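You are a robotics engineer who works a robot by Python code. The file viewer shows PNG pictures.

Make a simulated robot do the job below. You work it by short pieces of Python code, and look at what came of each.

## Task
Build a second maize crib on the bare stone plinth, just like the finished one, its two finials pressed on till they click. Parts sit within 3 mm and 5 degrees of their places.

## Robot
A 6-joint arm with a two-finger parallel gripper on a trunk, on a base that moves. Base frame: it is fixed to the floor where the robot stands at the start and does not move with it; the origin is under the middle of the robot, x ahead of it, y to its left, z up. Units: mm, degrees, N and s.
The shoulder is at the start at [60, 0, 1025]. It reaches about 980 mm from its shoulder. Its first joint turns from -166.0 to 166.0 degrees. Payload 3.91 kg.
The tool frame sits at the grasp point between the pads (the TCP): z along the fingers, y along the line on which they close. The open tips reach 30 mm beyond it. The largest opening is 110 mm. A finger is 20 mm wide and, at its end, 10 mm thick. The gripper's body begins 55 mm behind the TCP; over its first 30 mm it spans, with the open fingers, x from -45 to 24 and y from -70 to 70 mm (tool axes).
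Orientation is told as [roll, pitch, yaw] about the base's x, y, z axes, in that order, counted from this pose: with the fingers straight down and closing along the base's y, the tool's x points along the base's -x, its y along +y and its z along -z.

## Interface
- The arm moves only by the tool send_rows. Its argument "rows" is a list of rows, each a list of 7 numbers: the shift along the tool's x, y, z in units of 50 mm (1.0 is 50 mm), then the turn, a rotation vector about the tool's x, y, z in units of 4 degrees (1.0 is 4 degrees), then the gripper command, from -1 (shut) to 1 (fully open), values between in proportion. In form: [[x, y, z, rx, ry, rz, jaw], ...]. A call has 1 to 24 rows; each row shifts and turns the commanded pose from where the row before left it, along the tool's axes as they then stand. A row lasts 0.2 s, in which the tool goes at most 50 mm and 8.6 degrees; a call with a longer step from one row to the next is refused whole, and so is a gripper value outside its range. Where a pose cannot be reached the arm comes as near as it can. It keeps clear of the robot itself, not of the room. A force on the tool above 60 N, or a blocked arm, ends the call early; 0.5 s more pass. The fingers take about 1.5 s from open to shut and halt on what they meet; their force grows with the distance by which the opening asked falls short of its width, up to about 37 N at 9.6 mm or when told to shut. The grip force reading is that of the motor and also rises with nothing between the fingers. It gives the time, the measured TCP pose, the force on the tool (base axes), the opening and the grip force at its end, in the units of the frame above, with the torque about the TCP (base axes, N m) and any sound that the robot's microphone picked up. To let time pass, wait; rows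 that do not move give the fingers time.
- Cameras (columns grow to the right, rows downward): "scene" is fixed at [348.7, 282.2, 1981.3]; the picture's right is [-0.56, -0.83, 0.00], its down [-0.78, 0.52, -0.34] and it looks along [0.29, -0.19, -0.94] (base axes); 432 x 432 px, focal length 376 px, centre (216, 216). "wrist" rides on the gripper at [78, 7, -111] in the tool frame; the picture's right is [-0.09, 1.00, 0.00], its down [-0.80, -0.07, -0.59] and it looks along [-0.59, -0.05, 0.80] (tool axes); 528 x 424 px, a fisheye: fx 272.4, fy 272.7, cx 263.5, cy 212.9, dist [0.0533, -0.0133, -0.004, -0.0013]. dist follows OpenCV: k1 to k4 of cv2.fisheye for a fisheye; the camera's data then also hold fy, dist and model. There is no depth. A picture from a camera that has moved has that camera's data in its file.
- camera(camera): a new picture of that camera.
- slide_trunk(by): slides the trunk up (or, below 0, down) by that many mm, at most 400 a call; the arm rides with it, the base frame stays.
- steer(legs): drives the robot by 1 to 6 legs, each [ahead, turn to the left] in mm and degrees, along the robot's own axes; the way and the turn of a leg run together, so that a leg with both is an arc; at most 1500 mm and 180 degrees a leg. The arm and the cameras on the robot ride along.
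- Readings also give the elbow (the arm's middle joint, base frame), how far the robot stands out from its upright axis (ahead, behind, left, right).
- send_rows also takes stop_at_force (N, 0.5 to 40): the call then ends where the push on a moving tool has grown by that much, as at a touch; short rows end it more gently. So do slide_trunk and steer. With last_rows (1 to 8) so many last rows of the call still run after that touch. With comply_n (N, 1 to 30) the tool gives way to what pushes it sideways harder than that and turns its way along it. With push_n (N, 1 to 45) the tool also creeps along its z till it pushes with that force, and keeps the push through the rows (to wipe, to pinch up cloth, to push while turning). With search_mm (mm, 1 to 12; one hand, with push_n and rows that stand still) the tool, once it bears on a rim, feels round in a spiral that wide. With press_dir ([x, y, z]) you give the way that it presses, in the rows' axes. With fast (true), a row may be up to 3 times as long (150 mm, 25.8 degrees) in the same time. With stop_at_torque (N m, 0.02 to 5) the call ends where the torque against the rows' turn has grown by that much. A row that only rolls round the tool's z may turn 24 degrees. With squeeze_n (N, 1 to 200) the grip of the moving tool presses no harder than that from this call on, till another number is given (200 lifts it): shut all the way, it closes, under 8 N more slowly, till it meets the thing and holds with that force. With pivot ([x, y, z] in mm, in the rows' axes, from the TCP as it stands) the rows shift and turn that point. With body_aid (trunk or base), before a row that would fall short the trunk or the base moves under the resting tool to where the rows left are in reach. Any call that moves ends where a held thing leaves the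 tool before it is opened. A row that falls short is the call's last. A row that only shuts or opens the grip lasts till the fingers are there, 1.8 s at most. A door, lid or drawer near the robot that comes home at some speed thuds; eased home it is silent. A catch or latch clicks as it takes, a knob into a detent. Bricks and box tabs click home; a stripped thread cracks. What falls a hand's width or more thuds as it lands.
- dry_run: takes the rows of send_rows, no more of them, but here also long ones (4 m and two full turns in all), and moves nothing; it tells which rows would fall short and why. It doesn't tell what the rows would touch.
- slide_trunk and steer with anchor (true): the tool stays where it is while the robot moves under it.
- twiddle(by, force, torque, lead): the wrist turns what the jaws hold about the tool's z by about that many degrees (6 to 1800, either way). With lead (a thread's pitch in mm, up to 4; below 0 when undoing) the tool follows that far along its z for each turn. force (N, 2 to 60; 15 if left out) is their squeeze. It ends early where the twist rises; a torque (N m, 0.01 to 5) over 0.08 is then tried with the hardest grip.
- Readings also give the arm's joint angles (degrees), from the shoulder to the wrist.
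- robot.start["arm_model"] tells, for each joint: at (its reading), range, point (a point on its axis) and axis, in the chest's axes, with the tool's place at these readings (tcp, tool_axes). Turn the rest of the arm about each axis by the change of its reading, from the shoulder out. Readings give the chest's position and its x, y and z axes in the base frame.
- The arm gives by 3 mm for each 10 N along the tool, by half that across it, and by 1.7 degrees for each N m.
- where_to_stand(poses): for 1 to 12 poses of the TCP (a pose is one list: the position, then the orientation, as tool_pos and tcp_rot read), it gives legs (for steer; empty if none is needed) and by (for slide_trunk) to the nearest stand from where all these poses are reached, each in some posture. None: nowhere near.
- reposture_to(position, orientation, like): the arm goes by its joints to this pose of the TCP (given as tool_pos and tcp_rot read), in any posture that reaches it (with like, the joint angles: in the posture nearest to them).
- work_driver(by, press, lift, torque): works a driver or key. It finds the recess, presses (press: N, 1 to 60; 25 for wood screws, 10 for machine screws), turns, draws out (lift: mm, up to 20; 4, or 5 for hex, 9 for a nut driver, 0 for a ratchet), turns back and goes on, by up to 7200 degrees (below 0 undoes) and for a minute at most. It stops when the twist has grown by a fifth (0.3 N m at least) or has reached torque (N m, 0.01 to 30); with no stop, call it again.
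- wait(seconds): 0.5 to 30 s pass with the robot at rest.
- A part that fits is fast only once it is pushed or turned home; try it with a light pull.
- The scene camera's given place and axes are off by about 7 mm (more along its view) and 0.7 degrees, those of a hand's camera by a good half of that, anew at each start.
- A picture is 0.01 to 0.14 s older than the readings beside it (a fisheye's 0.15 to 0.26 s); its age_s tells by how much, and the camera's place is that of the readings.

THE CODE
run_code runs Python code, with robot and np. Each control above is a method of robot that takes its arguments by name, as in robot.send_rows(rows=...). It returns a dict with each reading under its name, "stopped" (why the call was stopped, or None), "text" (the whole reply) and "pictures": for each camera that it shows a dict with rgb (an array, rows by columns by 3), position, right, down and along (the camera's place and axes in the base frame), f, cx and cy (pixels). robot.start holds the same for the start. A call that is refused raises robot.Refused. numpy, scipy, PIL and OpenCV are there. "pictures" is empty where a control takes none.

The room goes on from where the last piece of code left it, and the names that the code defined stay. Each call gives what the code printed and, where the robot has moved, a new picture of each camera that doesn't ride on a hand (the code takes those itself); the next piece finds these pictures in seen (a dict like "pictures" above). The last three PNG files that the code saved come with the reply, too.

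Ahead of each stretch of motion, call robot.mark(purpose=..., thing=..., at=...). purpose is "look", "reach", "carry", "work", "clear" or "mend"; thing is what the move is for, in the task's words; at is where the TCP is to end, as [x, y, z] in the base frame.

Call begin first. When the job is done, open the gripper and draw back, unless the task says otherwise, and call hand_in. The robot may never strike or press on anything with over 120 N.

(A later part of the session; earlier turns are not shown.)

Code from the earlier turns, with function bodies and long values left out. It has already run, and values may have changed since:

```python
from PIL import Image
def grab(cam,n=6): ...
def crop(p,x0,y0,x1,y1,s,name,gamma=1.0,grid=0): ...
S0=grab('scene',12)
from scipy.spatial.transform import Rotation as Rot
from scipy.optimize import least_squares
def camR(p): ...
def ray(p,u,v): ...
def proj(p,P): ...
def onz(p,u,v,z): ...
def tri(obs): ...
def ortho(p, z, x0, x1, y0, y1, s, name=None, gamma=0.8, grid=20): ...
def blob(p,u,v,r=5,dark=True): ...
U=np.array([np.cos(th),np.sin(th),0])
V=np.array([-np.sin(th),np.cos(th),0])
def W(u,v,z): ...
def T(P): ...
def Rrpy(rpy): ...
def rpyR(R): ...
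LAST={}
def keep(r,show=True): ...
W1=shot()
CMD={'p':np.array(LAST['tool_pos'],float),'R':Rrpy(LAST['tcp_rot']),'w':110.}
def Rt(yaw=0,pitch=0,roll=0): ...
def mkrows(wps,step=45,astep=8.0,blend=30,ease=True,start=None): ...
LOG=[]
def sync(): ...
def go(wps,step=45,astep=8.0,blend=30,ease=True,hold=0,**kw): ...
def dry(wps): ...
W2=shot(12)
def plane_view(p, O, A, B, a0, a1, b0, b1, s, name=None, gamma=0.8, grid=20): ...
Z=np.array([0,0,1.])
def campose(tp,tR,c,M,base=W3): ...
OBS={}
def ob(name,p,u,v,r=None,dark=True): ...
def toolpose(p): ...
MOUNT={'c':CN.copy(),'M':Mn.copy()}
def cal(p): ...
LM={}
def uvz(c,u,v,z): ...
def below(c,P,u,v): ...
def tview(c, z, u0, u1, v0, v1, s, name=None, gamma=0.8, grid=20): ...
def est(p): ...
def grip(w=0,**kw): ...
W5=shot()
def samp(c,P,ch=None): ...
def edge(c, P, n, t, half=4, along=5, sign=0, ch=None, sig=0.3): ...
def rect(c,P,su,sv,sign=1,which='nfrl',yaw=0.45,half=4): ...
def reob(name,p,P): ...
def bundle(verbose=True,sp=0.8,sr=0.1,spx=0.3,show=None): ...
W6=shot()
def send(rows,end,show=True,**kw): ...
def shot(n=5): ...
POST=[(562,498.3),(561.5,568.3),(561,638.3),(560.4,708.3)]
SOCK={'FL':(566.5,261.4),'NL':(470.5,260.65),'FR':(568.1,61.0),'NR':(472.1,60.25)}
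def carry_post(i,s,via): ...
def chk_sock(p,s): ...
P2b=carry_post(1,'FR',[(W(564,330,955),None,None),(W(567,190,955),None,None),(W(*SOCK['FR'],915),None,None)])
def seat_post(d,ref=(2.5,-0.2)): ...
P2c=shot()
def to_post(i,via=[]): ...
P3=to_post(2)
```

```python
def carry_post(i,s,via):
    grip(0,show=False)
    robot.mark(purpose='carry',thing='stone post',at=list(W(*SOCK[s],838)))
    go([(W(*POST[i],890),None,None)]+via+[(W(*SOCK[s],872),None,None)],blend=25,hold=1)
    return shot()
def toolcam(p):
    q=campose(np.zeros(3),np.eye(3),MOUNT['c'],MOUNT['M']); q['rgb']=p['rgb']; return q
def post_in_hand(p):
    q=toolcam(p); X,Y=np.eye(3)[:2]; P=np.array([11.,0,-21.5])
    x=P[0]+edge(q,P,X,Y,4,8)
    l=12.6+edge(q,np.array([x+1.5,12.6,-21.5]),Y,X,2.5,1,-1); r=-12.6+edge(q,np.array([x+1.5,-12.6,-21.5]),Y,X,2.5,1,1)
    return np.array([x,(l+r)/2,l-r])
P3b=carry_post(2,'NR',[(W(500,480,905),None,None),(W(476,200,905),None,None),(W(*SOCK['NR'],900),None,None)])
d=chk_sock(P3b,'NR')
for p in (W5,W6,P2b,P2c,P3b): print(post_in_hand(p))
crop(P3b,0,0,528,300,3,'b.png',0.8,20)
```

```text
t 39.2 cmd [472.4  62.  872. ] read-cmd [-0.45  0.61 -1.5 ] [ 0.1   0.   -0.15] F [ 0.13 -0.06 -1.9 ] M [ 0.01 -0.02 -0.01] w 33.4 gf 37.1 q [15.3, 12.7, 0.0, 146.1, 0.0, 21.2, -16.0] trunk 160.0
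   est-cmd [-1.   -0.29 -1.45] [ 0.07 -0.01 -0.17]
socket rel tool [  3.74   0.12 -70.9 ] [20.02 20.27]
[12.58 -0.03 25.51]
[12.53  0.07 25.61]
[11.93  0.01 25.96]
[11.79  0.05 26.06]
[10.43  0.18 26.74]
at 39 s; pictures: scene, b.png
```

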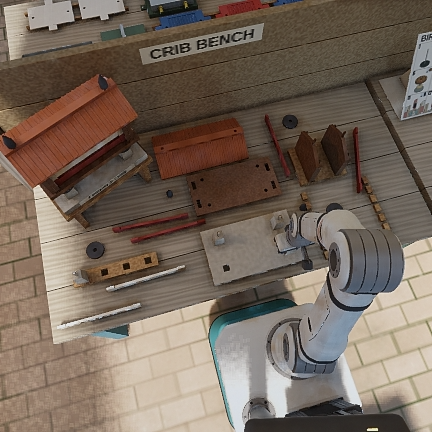

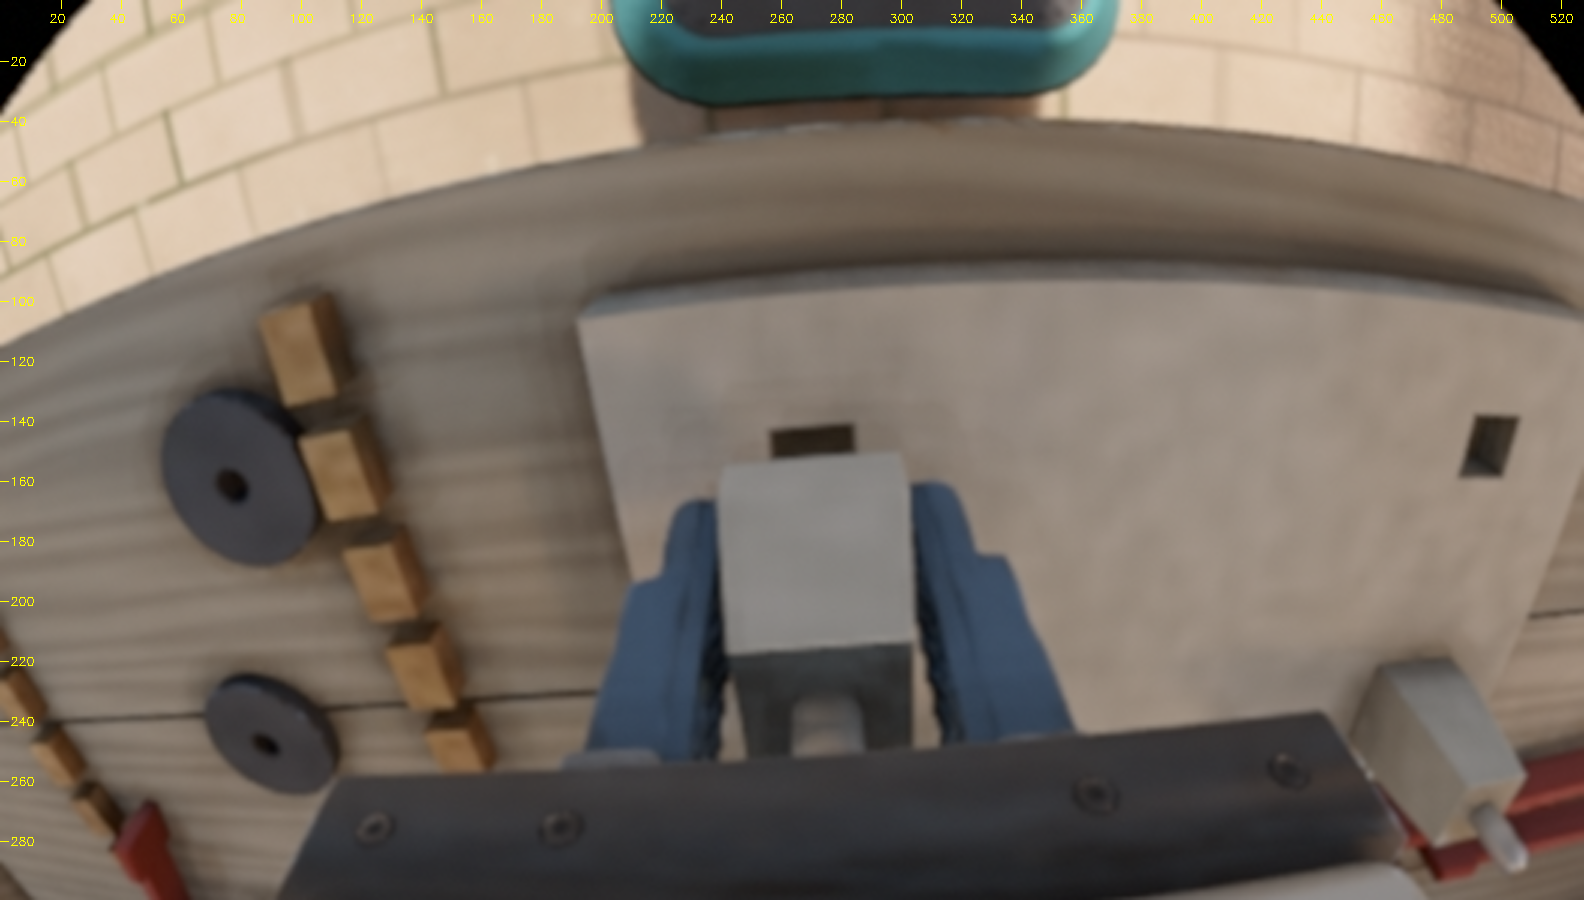

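```python
r=seat_post(d,(2.6,-0.1))
P3c=shot()
crop(P3c,150,100,400,280,4,'a.png',0.8,10)
```

```text
t 41.7 cmd [473.54  62.22 835.2 ] read-cmd [ 0.88 -0.39  0.  ] [ 0.1   0.   -0.15] F [ 0.35  0.85 -1.6 ] M [-0.02 -0.01  0.01] w 33.4 gf 36.8 q [15.2, 19.2, 0.0, 146.6, 0.0, 14.2, -16.0] trunk 160.0
    ["stopped in row 5: the force on the tool changed by as much as was asked; the commanded pose now lies on the row's line, as far along as the tool got"]
   est-cmd [0.11 0.34 0.19] [ 0.12  0.01 -0.16]
at 42 s; pictures: scene, a.png
```

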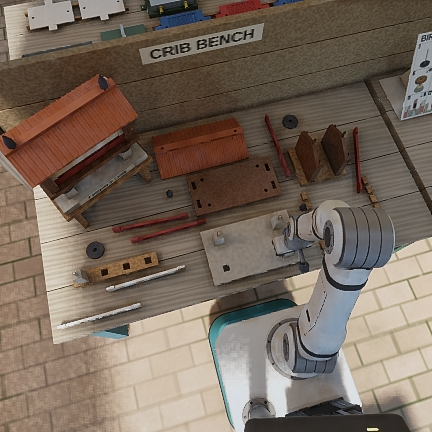

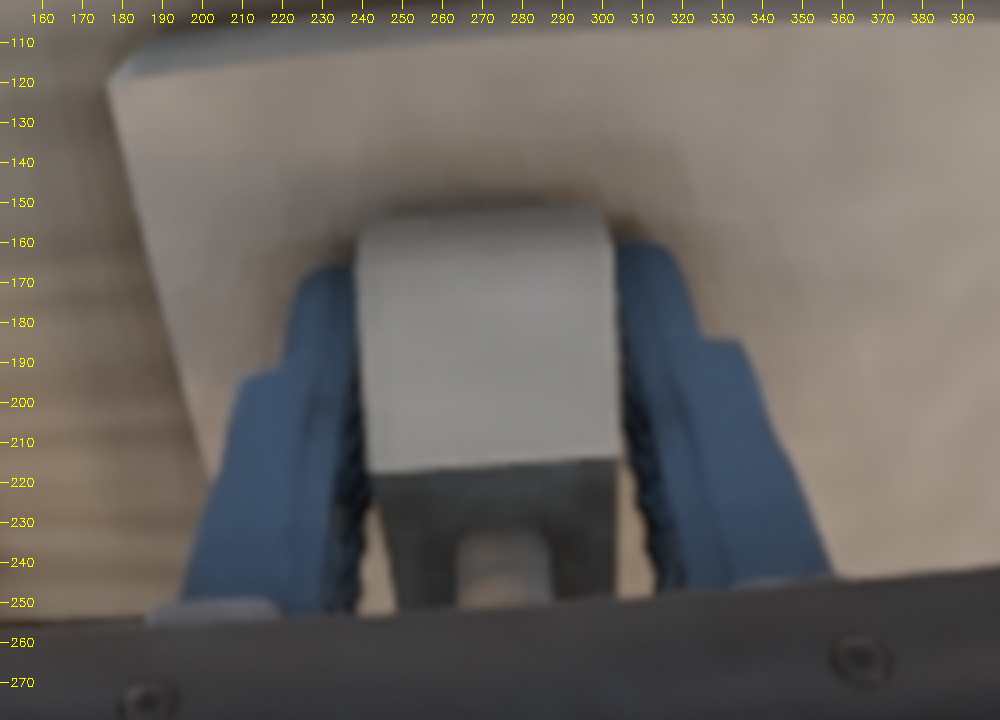

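```python
POST[3]=(560.8,707.3)
P4=to_post(3); print(post_in_hand(P4))
SOCK['NL']=(471.2,260.6)
h=post_in_hand(P4)
if abs(h[1])<2.5 and abs(h[0]-12)<3.5:
    P4b=carry_post(3,'NL',[(W(490,480,905),None,None),(W(*SOCK['NL'],902),None,None)])
    d=chk_sock(P4b,'NL'); print(post_in_hand(P4b))
    crop(P4b,0,0,528,300,3,'b.png',0.8,20)
crop(P4,0,0,528,300,3,'a.png',0.8,20)
```

```text
t 47.0 cmd [560.8 707.3 829. ] read-cmd [ 0.33  1.17 -0.3 ] [-0.    0.1  -0.15] F [ 1.36 -0.29 -0.6 ] M [ 0.02  0.02 -0.02] w 54.2 gf 0.1 q [-57.1, 56.1, 0.0, 69.2, 0.0, 54.8, 56.4] trunk 160.0
   est-cmd [ 0.41 -0.05 -0.34] [-0.05  0.07 -0.13]
[13.48  0.43 21.22]
t 51.4 cmd [471.2 260.6 872. ] read-cmd [-0.89  1.56 -0.5 ] [ 0.1   0.1  -0.15] F [ 0.04  0.54 -0.9 ] M [ 0.01  0.   -0.01] w 33.5 gf 37.5 q [-23.5, 13.7, 0.0, 144.1, 0.0, 22.3, 22.7] trunk 160.0
   est-cmd [-1.    1.04 -1.01] [-0.01  0.02 -0.2 ]
socket rel tool [  2.75  -0.08 -71.31] [19.99 20.41]
[12.81  0.13 25.8 ]
at 51 s; pictures: scene, b.png, a.png
```

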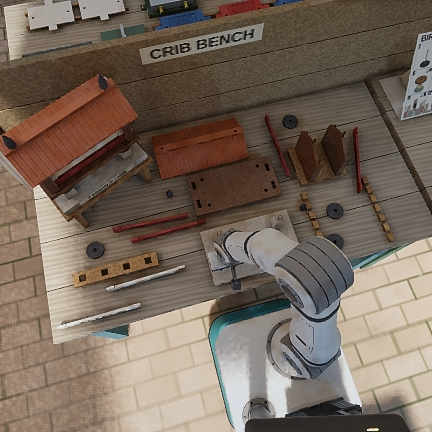

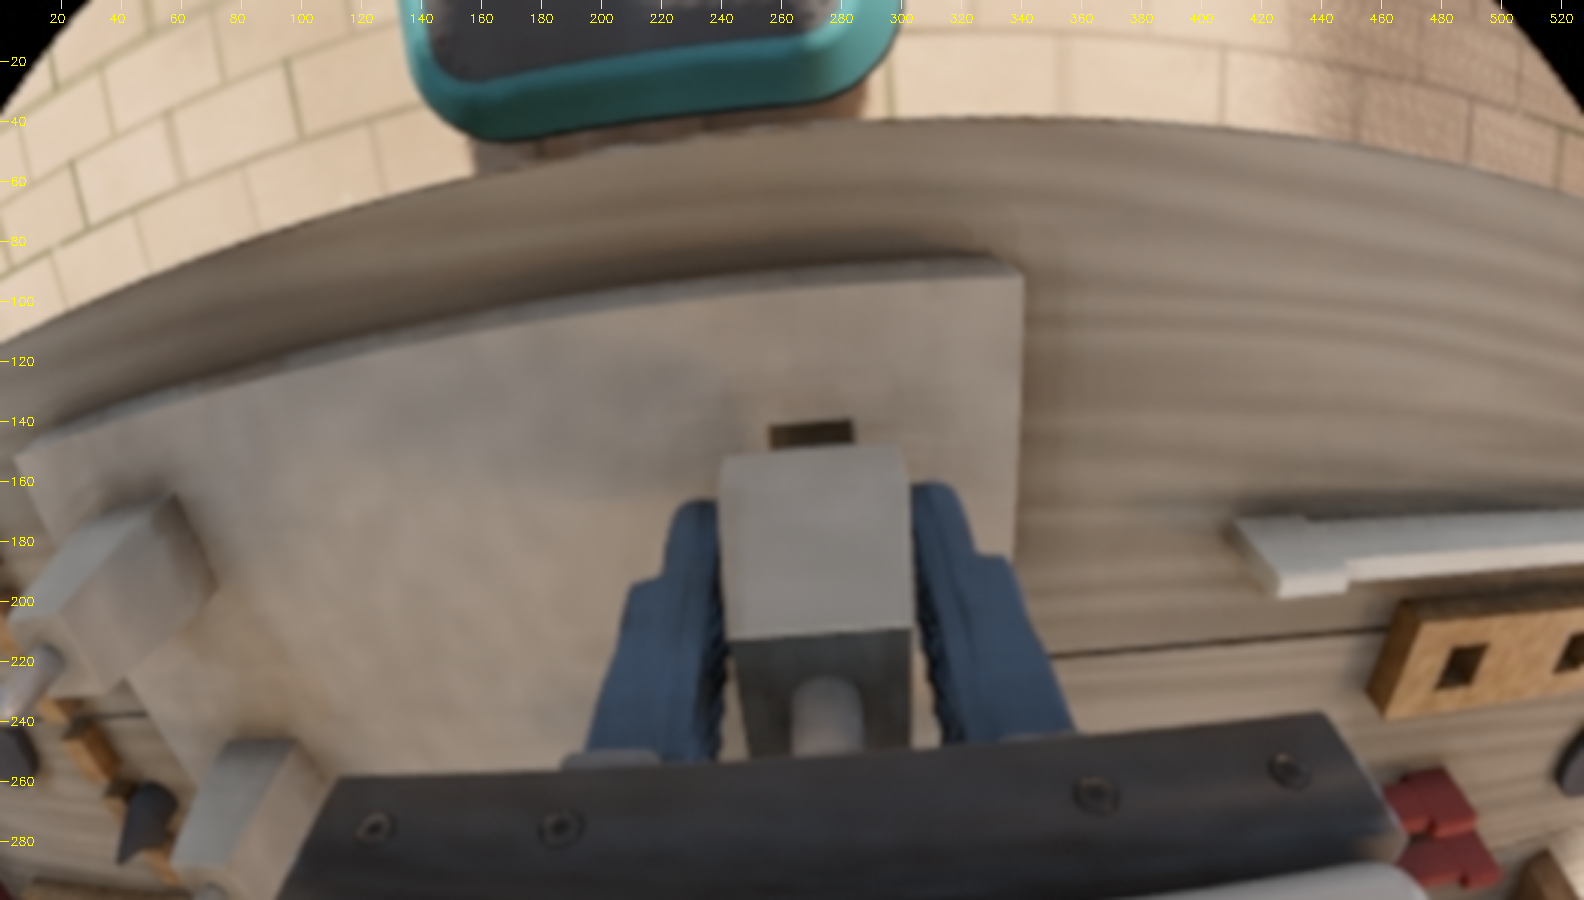

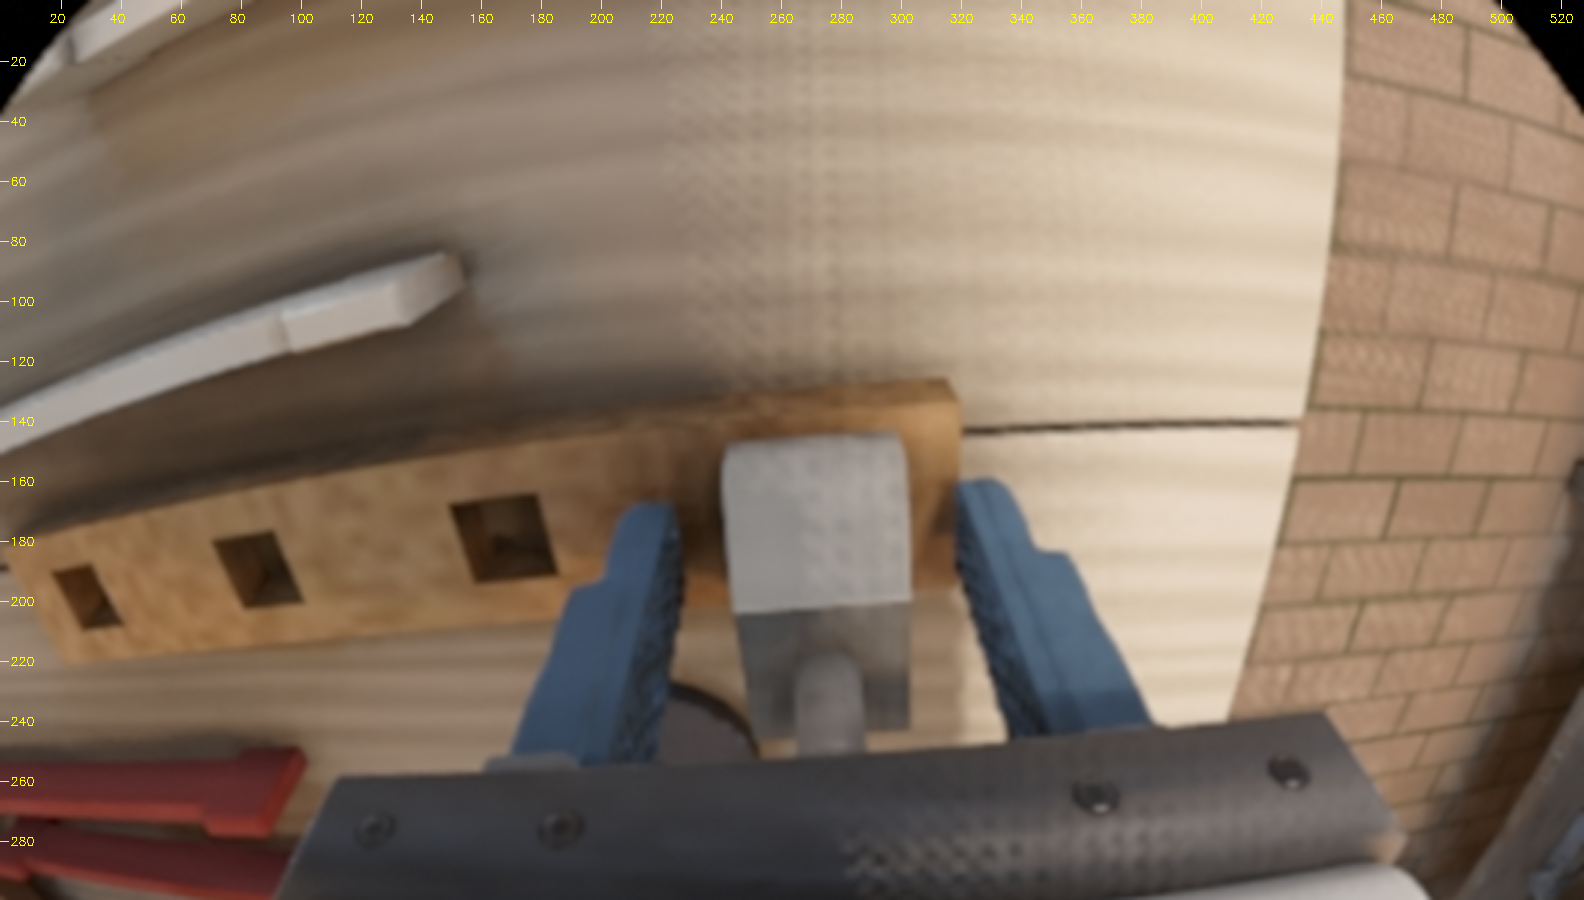

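```python
def shot(n=5,settle=True):
    if settle: keep(robot.wait(seconds=0.5),False)
    p=grab('wrist',n); p['tp']=np.array(LAST['tool_pos'],float); p['tR']=Rrpy(LAST['tcp_rot']); p['gw']=LAST['gripper_width']
    p['cp']=CMD['p'].copy();p['cR']=CMD['R'].copy(); p['F']=LAST.get('mean force'); LOG.append(p); est(p)
    return p
P4b2=shot(); d=chk_sock(P4b2,'NL'); print(P4b2['F'],np.abs(P4b2['rgb']-P4b['rgb']).mean())
r=seat_post(d,(2.4,-0.1))
P4c=shot()
crop(P4c,0,0,528,300,3,'a.png',0.8,20)
```

```text
est-cmd [-0.67  1.3  -1.07] [-0.02  0.03 -0.22]
socket rel tool [  2.79   0.53 -71.26] [19.98 20.28]
[0.01, -0.09, -1.49] 4.2450223
t 54.4 cmd [471.59 261.23 836.8 ] read-cmd [0.45 0.45 0.  ] [ 0.1   0.1  -0.15] F [ 0.35 -0.1  -2.  ] M [-0.02  0.    0.  ] w 33.5 gf 37.0 q [-23.5, 19.8, 0.0, 144.5, 0.0, 15.8, 22.8] trunk 160.0
    ["stopped in row 5: the force on the tool changed by as much as was asked; the commanded pose now lies on the row's line, as far along as the tool got"]
   est-cmd [0.46 0.16 0.5 ] [ 0.04  0.07 -0.15]
at 55 s; pictures: scene, a.png
```

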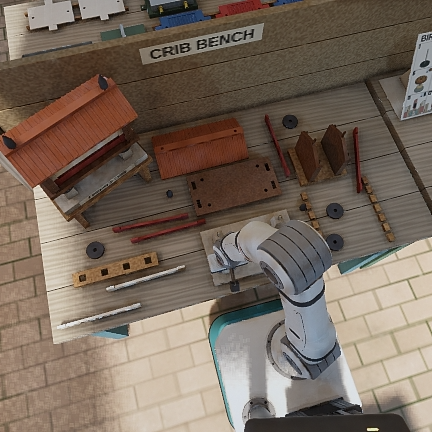

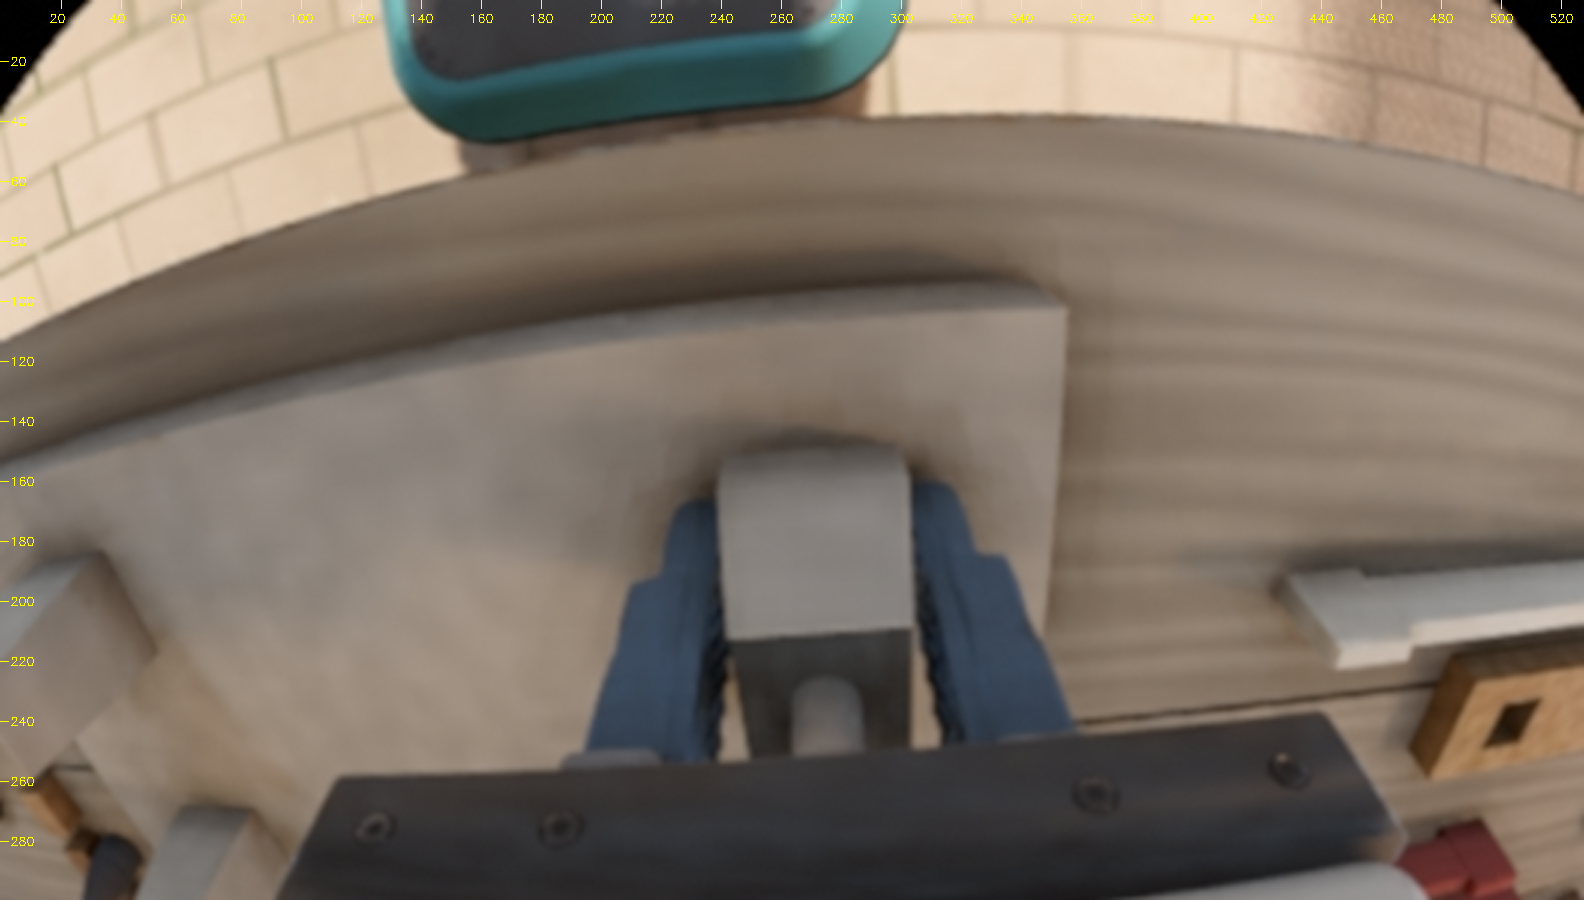

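```python
C1,C2=cal(W1),cal(W2)
for a,b in (((507,220.5),(413,38)),((502.5,210),(418,14)),((497.5,200.5),(416,2))):
    P,e=tri([(C1,*a),(C2,*b)]);print(T(P),e)
c=T(CMD['p'])
robot.mark(purpose='clear',thing='stone post',at=list(W(c[0],c[1],930)))
grip(54,show=False)
robot.mark(purpose='reach',thing='left slate disc',at=list(W(644,657,807)))
go([(W(c[0],c[1],935),None,None),(W(600,600,900),Rt(25),76),(W(628,648,865),None,None)],blend=25)
D1=shot()
crop(D1,0,0,528,300,3,'a.png',0.8,20)
crop(grab('scene',4),20,150,170,320,6,'b.png',0.8,10)
```

```text
[766.69 752.09 907.11] [[0.4, 0.6], [-0.1, -1.1]]
[685.72 641.98 966.18] [[0.3, 0.0], [-0.5, -0.4]]
[730.67 725.09 882.43] [[0.7, -0.0], [-1.1, -0.6]]
t 59.0 cmd [628. 648. 865.] read-cmd [-0.53  0.65 -2.  ] [-0.08  0.4  -0.2 ] F [-0.86 -0.28 -0.1 ] M [ 0.03 -0.02  0.  ] w 76.3 gf 0.0 q [-49.5, 52.5, 0.0, 70.4, 0.2, 57.4, 24.0] trunk 160.0
   est-cmd [-0.36 -0.35 -1.39] [-0.1   0.41 -0.2 ]
at 59 s; pictures: scene, a.png, b.png
```

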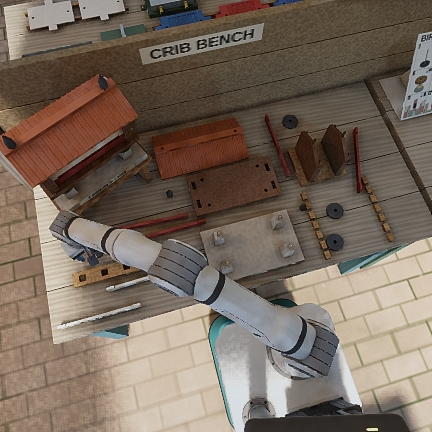

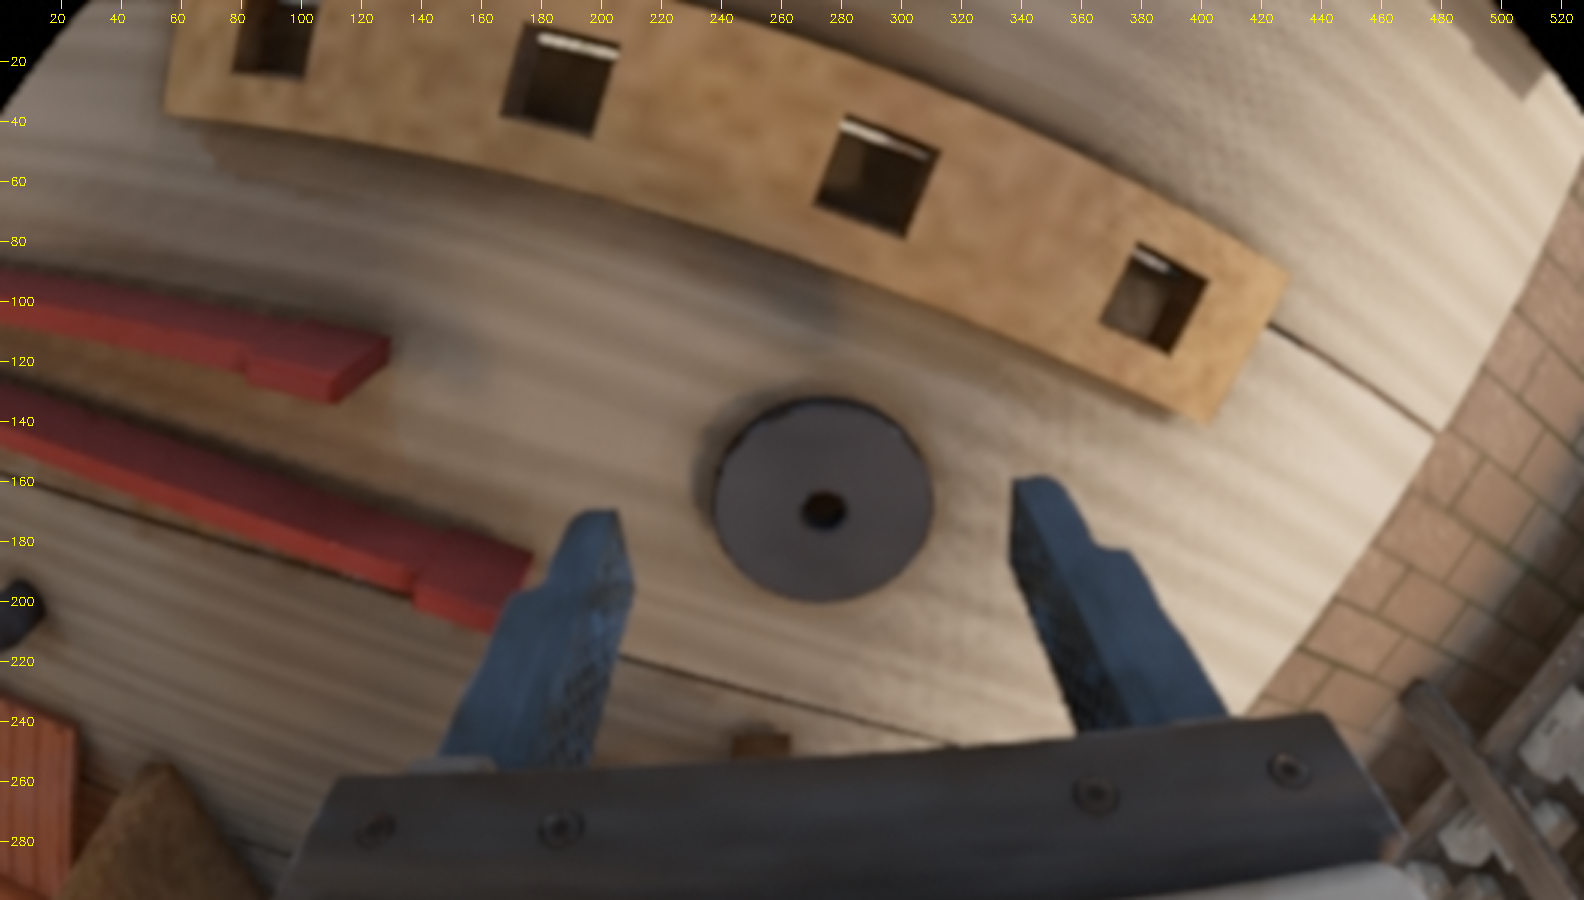

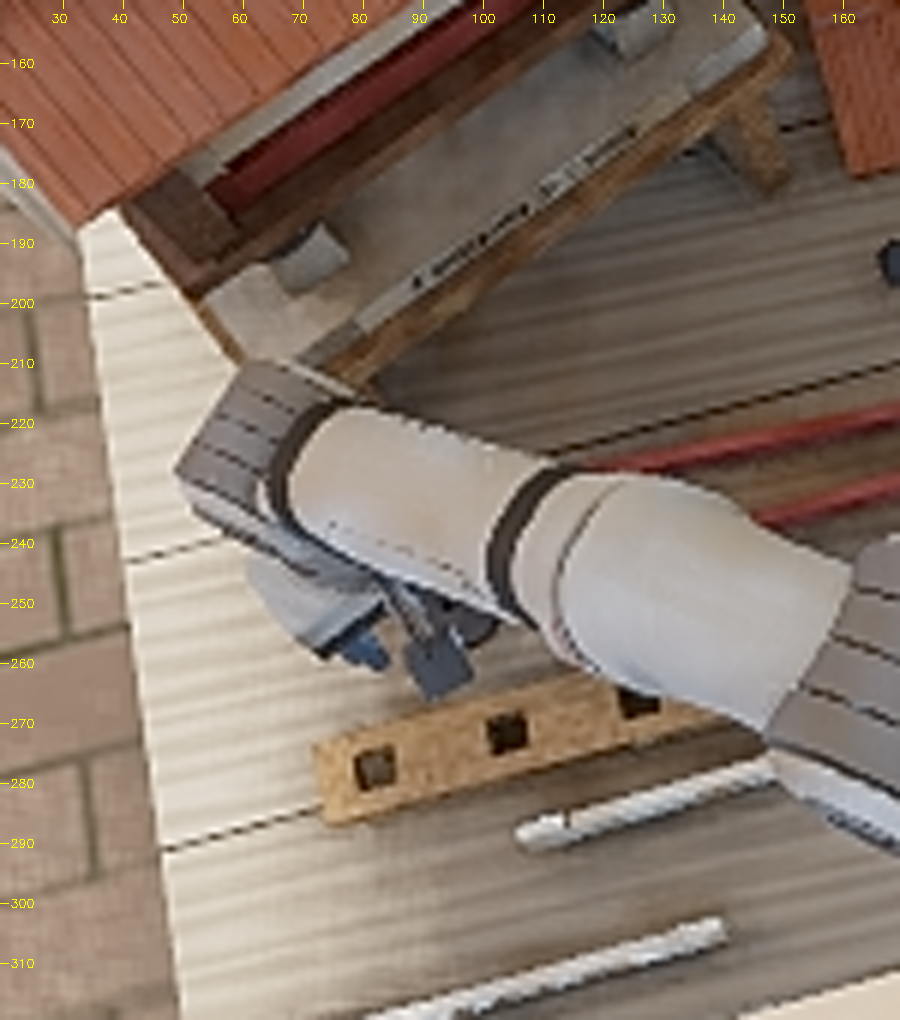

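```python
def circle(c,P,r,sign=0,half=3,angs=None,ch=None):
    P=np.array(P,float)
    for it in range(3):
        A=[];b=[]
        for a in (np.radians(np.arange(0,360,15)) if angs is None else np.radians(angs)):
            n=U*np.cos(a)+V*np.sin(a); e=edge(c,P+n*r,n,np.cross(Z,n),half,min(1.5,r*0.15),sign,ch)
            A.append([np.cos(a),np.sin(a),1]);b.append(e)
        A=np.array(A);b=np.array(b)
        s=least_squares(lambda x:A@x-b,np.zeros(3),loss='cauchy',f_scale=0.2).x
        P=P+U*s[0]+V*s[1]; r=r+s[2]; half=max(1.5,half*0.6)
    return P,r
cD=cal(D1)
P,r_=circle(cD,onz(cD,274,169.5,785),5.5,1); print('hole',T(P),r_)
print('rim',[ (T(a),b) for a,b in [circle(cD,P,29,1,3,np.arange(-70,121,10))]])
reob('dL',D1,P)
for i,uv in enumerate([(90,10),(186,27),(292,58),(384,99)]):
    if i: 
        Q,sz=rect(cD,onz(cD,*uv,790.3),20,20,half=3); print(T(Q),sz)
SO=[(LM['sFR'],blob(S0,275.5,224,6)),(LM['sNR'],blob(S0,285.4,251,6)),(LM['sFL'],blob(S0,217.6,239.6,6)),(LM['sNL'],blob(S0,225.9,267.9,6)),(P,blob(S0,94.5,249.3,3)),(LM['d3'],blob(S0,335,210,3)),(LM['d4'],blob(S0,334.6,241.4,3)),(LM['fNL'],blob(S0,209,204.3,3))]
def scam(x,rgb=None):
    Rr=camR(S0)@Rot.from_rotvec(np.radians(x[3:])).as_matrix()
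    return dict(position=S0['position']+x[:3],right=Rr[:,0],down=Rr[:,1],along=Rr[:,2],f=S0['f'],cx=S0['cx'],cy=S0['cy'],rgb=S0['rgb'] if rgb is None else rgb)
s=least_squares(lambda x:np.r_[x[:3]/7,x[3:]/0.7,np.ravel([(proj(scam(x),a)-b)/0.25 for a,b in SO])],np.zeros(6)); SX=s.x; print(SX,s.fun[6:]*0.25)
SC=scam(SX)
for z in (900,920,940,960):
    a,b=onz(SC,67.5,219.5,z),onz(SC,151.5,157.5,z); a2,b2=onz(SC,64,212.5,z+24),onz(SC,146.5,153.5,z+24)
    print(z,T(a),T(b),np.linalg.norm(a-b),np.linalg.norm(a2-b2))
print('wrist radius px->mm', T(onz(SC,49,228,1070)),T(onz(SC,61,210,1070)),T(onz(SC,80,215,1070)))
```

```text
hole [645.12 657.41 785.  ] 5.734985821676252
rim [(array([644.72, 656.84, 785.  ]), np.float64(29.435829777557398))]
[564.79 566.76 790.3 ] (np.float64(17.5589640622887), np.float64(21.707981095682957))
[562.41 638.05 790.3 ] (np.float64(21.603936601704522), np.float64(21.591258863889728))
[561.87 709.21 790.3 ] (np.float64(21.57690307742569), np.float64(21.538665124244872))
[-1.26 -2.77  3.85 -0.41  0.57 -0.85] [ 0.09 -0.01 -0.14  0.01  0.05  0.09 -0.   -0.37 -0.09  0.12 -0.01  0.17  0.15 -0.08 -0.03  0.07]
900 [720.92 693.74 900.  ] [862.92 403.76 900.  ] 322.8864890706386 308.02883428746185
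920 [712.13 687.83 920.  ] [851.51 403.19 920.  ] 316.9354716341234 302.22325254572144
940 [703.34 681.92 940.  ] [840.11 402.63 940.  ] 310.9844541976082 296.41767080398097
960 [694.55 676.01 960.  ] [828.7  402.06 960.  ] 305.03343676109307 290.6120890622405
wrist radius px->mm [ 635.52  691.71 1070.  ] [ 676.49  656.08 1070.  ] [ 650.16  610.97 1070.  ]
at 59 s; pictures: none, as the robot has not moved
```

```python
PIN={'FL':(568.7,261.2),'FR':(570.5,62.0),'NR':(475,61.4),'NL':(473.3,260.8)}
def rel(p,P):  # landmark seen in picture p -> commanded-frame coordinates
    return T(P-cal(p)['tp']+p['cp'])
g=rel(D1,W(644.9,657.1,785)); print(g)
g=(645.1,657.3)
go([(W(*g,835),None,None),(W(*g,808),None,None)],step=20,blend=10)
grip(0)
D1b=shot()
def disc_in_hand(p,zt=22):
    q=toolcam(p); P=np.array([0,0,zt],float); 
    P,r=circle(q,P,5.7,1,4); return P,r
print(disc_in_hand(D1b,22.),disc_in_hand(D1b,23.))
crop(D1b,150,100,400,280,5,'a.png',0.7,10)
```

```text
[645.26 657.45 786.39]
t 60.7 cmd [645.1 657.3 808. ] read-cmd [ 0.47  1.64 13.  ] [-0.55 -0.48 -0.2 ] F [-2.51  2.23 23.7 ] M [-0.79 -0.47 -0.03] w 75.9 gf 0.1 q [-49.2, 59.3, 0.0, 64.4, -0.9, 56.5, 24.4] trunk 160.0
t 62.1 cmd [645.1 657.3 808. ] read-cmd [ 1.6   0.75 11.5 ] [-0.06 -0.58 -0.  ] F [-0.66 -3.79 23.2 ] M [-0.15  0.08  0.04] w 0.0 gf 29.3 q [-49.0, 58.9, 0.0, 65.1, -0.4, 55.8, 23.8] trunk 160.0
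    ['mean force: [-0.76, -2.03, 22.52]']
   est-cmd [ 1.51  0.17 11.54] [ 0.03 -0.44 -0.03]
(array([ 0.53, -0.01, 22.  ]), np.float64(5.738672301232334)) (array([ 0.69, -0.59, 23.  ]), np.float64(5.599131816483447))
at 63 s; pictures: scene, a.png
```

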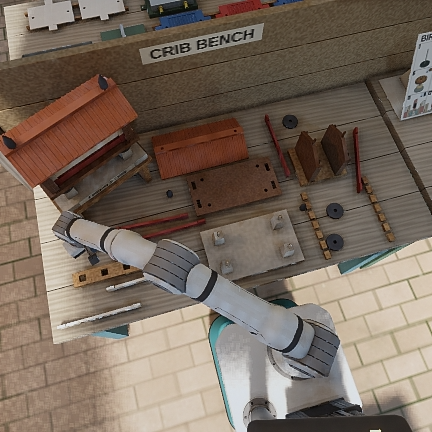

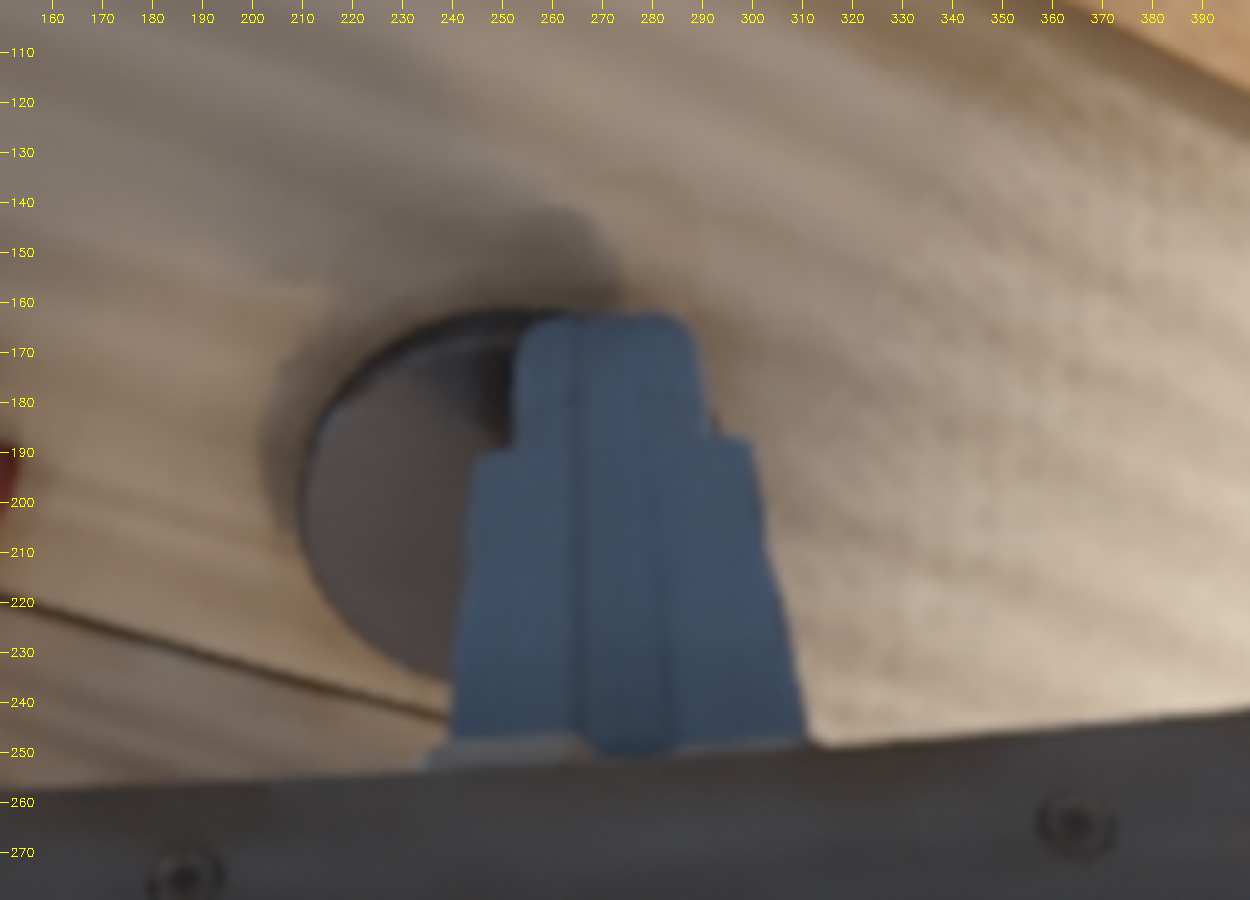

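```python
crop(D1b,0,0,528,300,3,'a.png',0.7,20)
crop(grab('scene',6),40,190,150,300,9,'b.png',0.7,10)
cb=cal(D1b)
print(T(cb['tp']))
for z in (780,785,790,795):
    P,r_=circle(cb,onz(cb,253,199,z),29,1,4,np.arange(-130,-20,8)); print(z,T(P),r_)
for uv in [(384,99)]: pass
a=tview(cD,785,540,740,560,760,4,None,0.7,10);b=tview(cb,785,540,740,560,760,4,None,0.7,10)
Image.fromarray(np.hstack([a,b])).save('c.png')
```

```text
[646.61 657.47 819.54]
780 [674.97 657.53 780.  ] 33.140118639107484
785 [671.62 656.48 785.  ] 32.032461706835086
790 [668.26 655.43 790.  ] 30.93344703046808
795 [664.9  654.39 795.  ] 29.830930459714043
at 63 s; pictures: a.png, b.png, c.png
```

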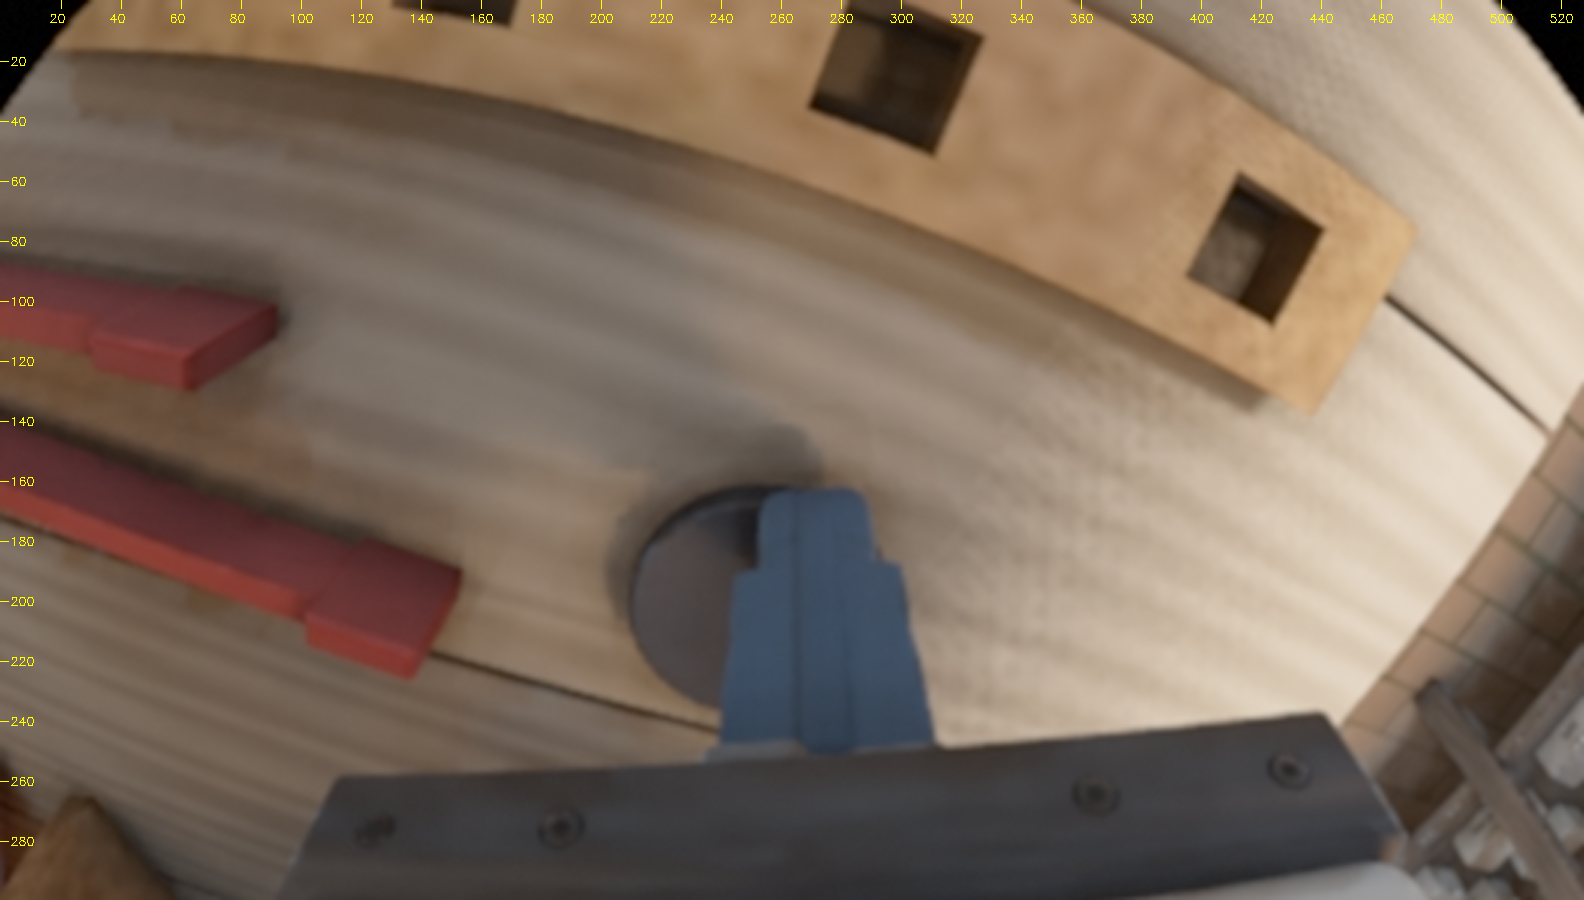

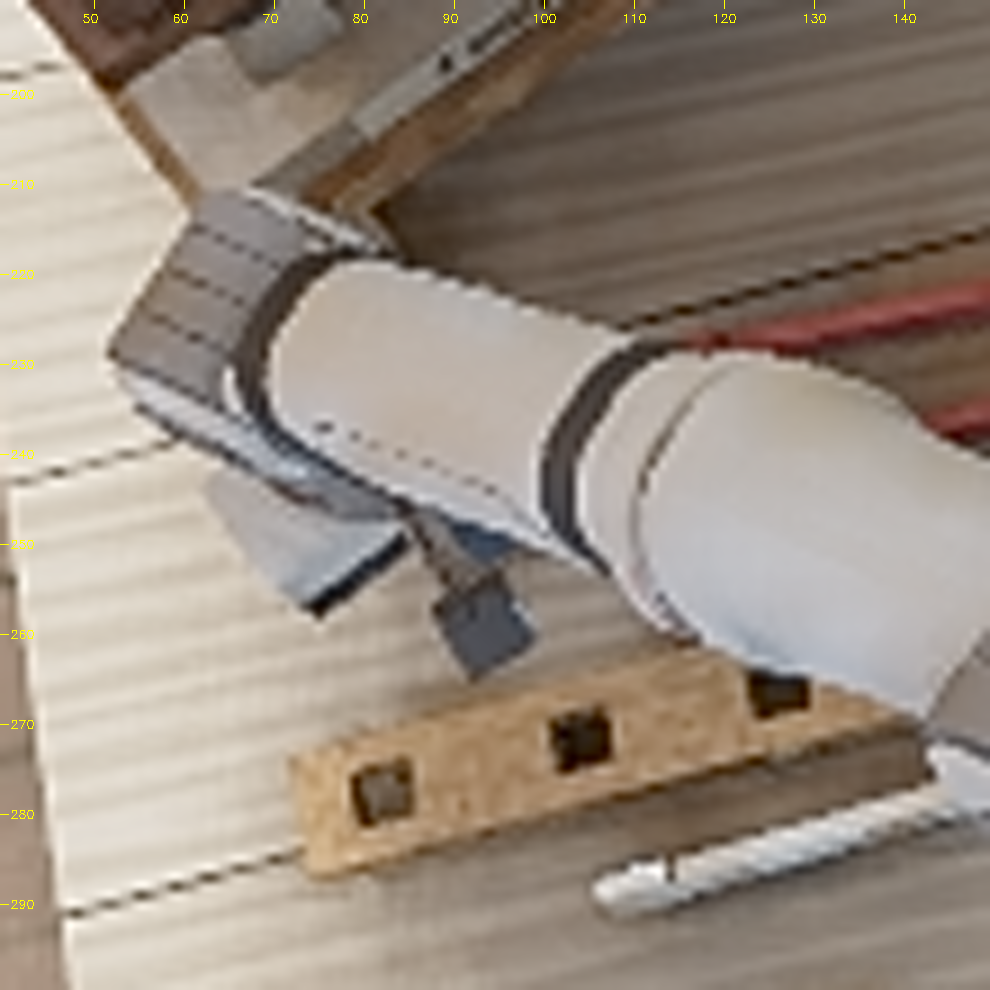

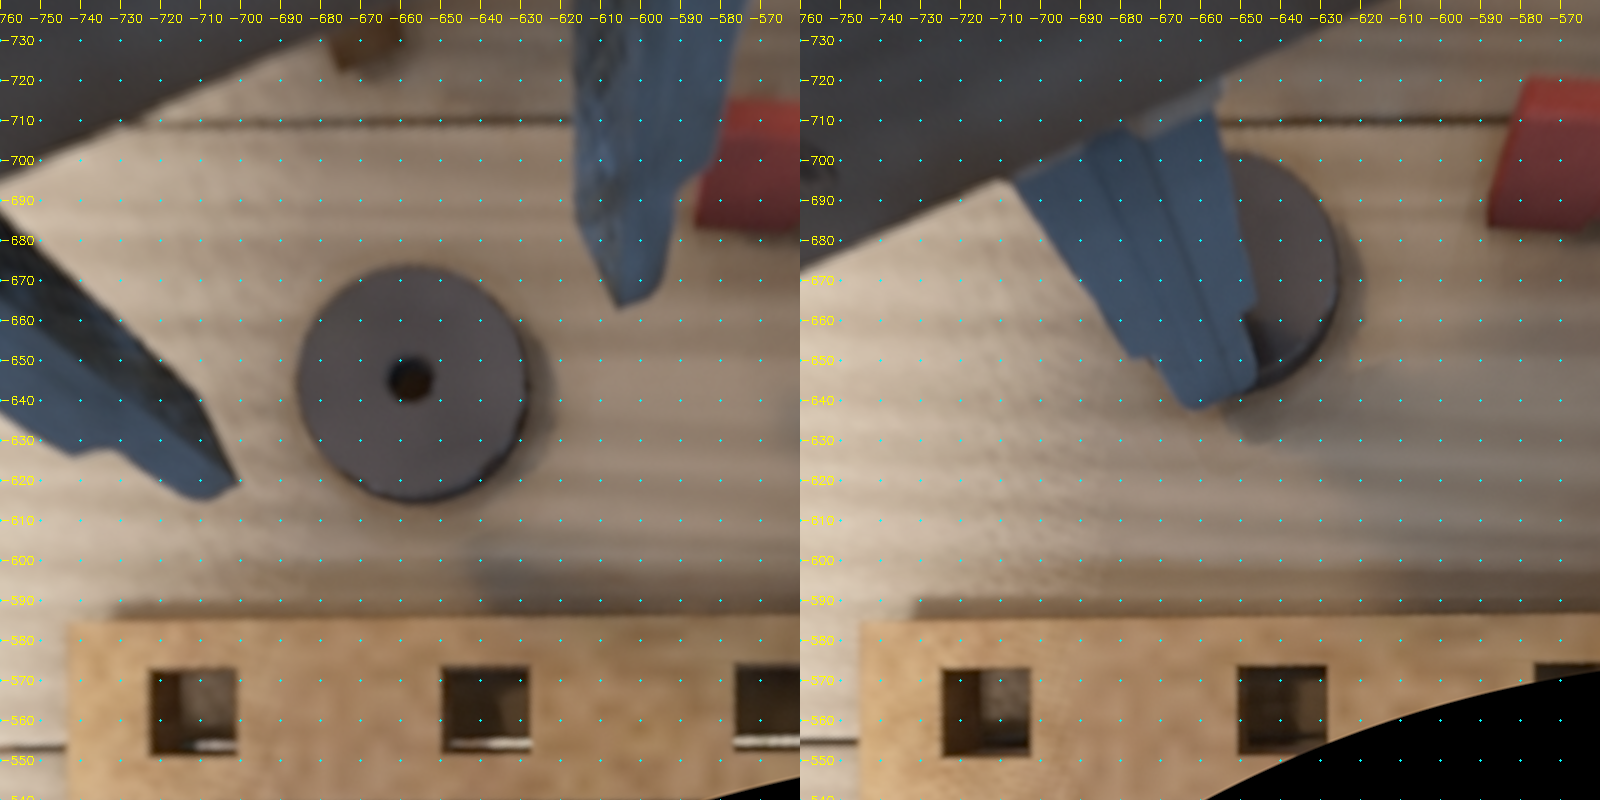

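```python
def tcp_for(tip,R,d=30): return np.asarray(tip,float)-R[:,2]*d
Rd=Rt(25,-15)
robot.mark(purpose='mend',thing='left slate disc',at=list(tcp_for(W(660,652,818),Rd)))
go([(W(645.1,657.3,838),None,None),(tcp_for(W(660,652,818),Rd),Rd,80)],step=20,astep=5,blend=8,hold=3)
D2=shot()
crop(D2,0,0,528,300,3,'a.png',0.7,20)
c2=cal(D2)
for nm,obs in (('d4',[(P2b,45.5,59),(P3b,77,161.5)]),('d3',[(P2b,51.5,175),(P3b,88,247.5)])):
    o=[(cal(p),*blob(p,u,v,8)) for p,u,v in obs]; print(nm,T(tri(o)[0]),T(tri(o+[(cal(p),u,v) for p,u,v in OBS[nm]])[0]))
```

```text
t 64.5 cmd [652.96 648.72 846.98] read-cmd [-0.12  1.13 -0.18] [ 0.    0.22 -0.07] F [-0.92 -0.09  0.1 ] M [-0.01 -0.01  0.02] w 80.1 gf 0.0 q [-49.9, 50.0, 0.0, 79.7, -10.0, 37.1, 31.7] trunk 160.0
    ['mean force: [0.42, 0.41, 0.15]']
   est-cmd [-0.26  0.59  0.55] [-0.03  0.15  0.  ]
d4 [ 465.68 -110.54  785.71] [ 465.49 -112.88  784.98]
d3 [ 567.52 -149.4   787.97] [ 568.94 -153.86  785.58]
at 65 s; pictures: scene, a.png
```

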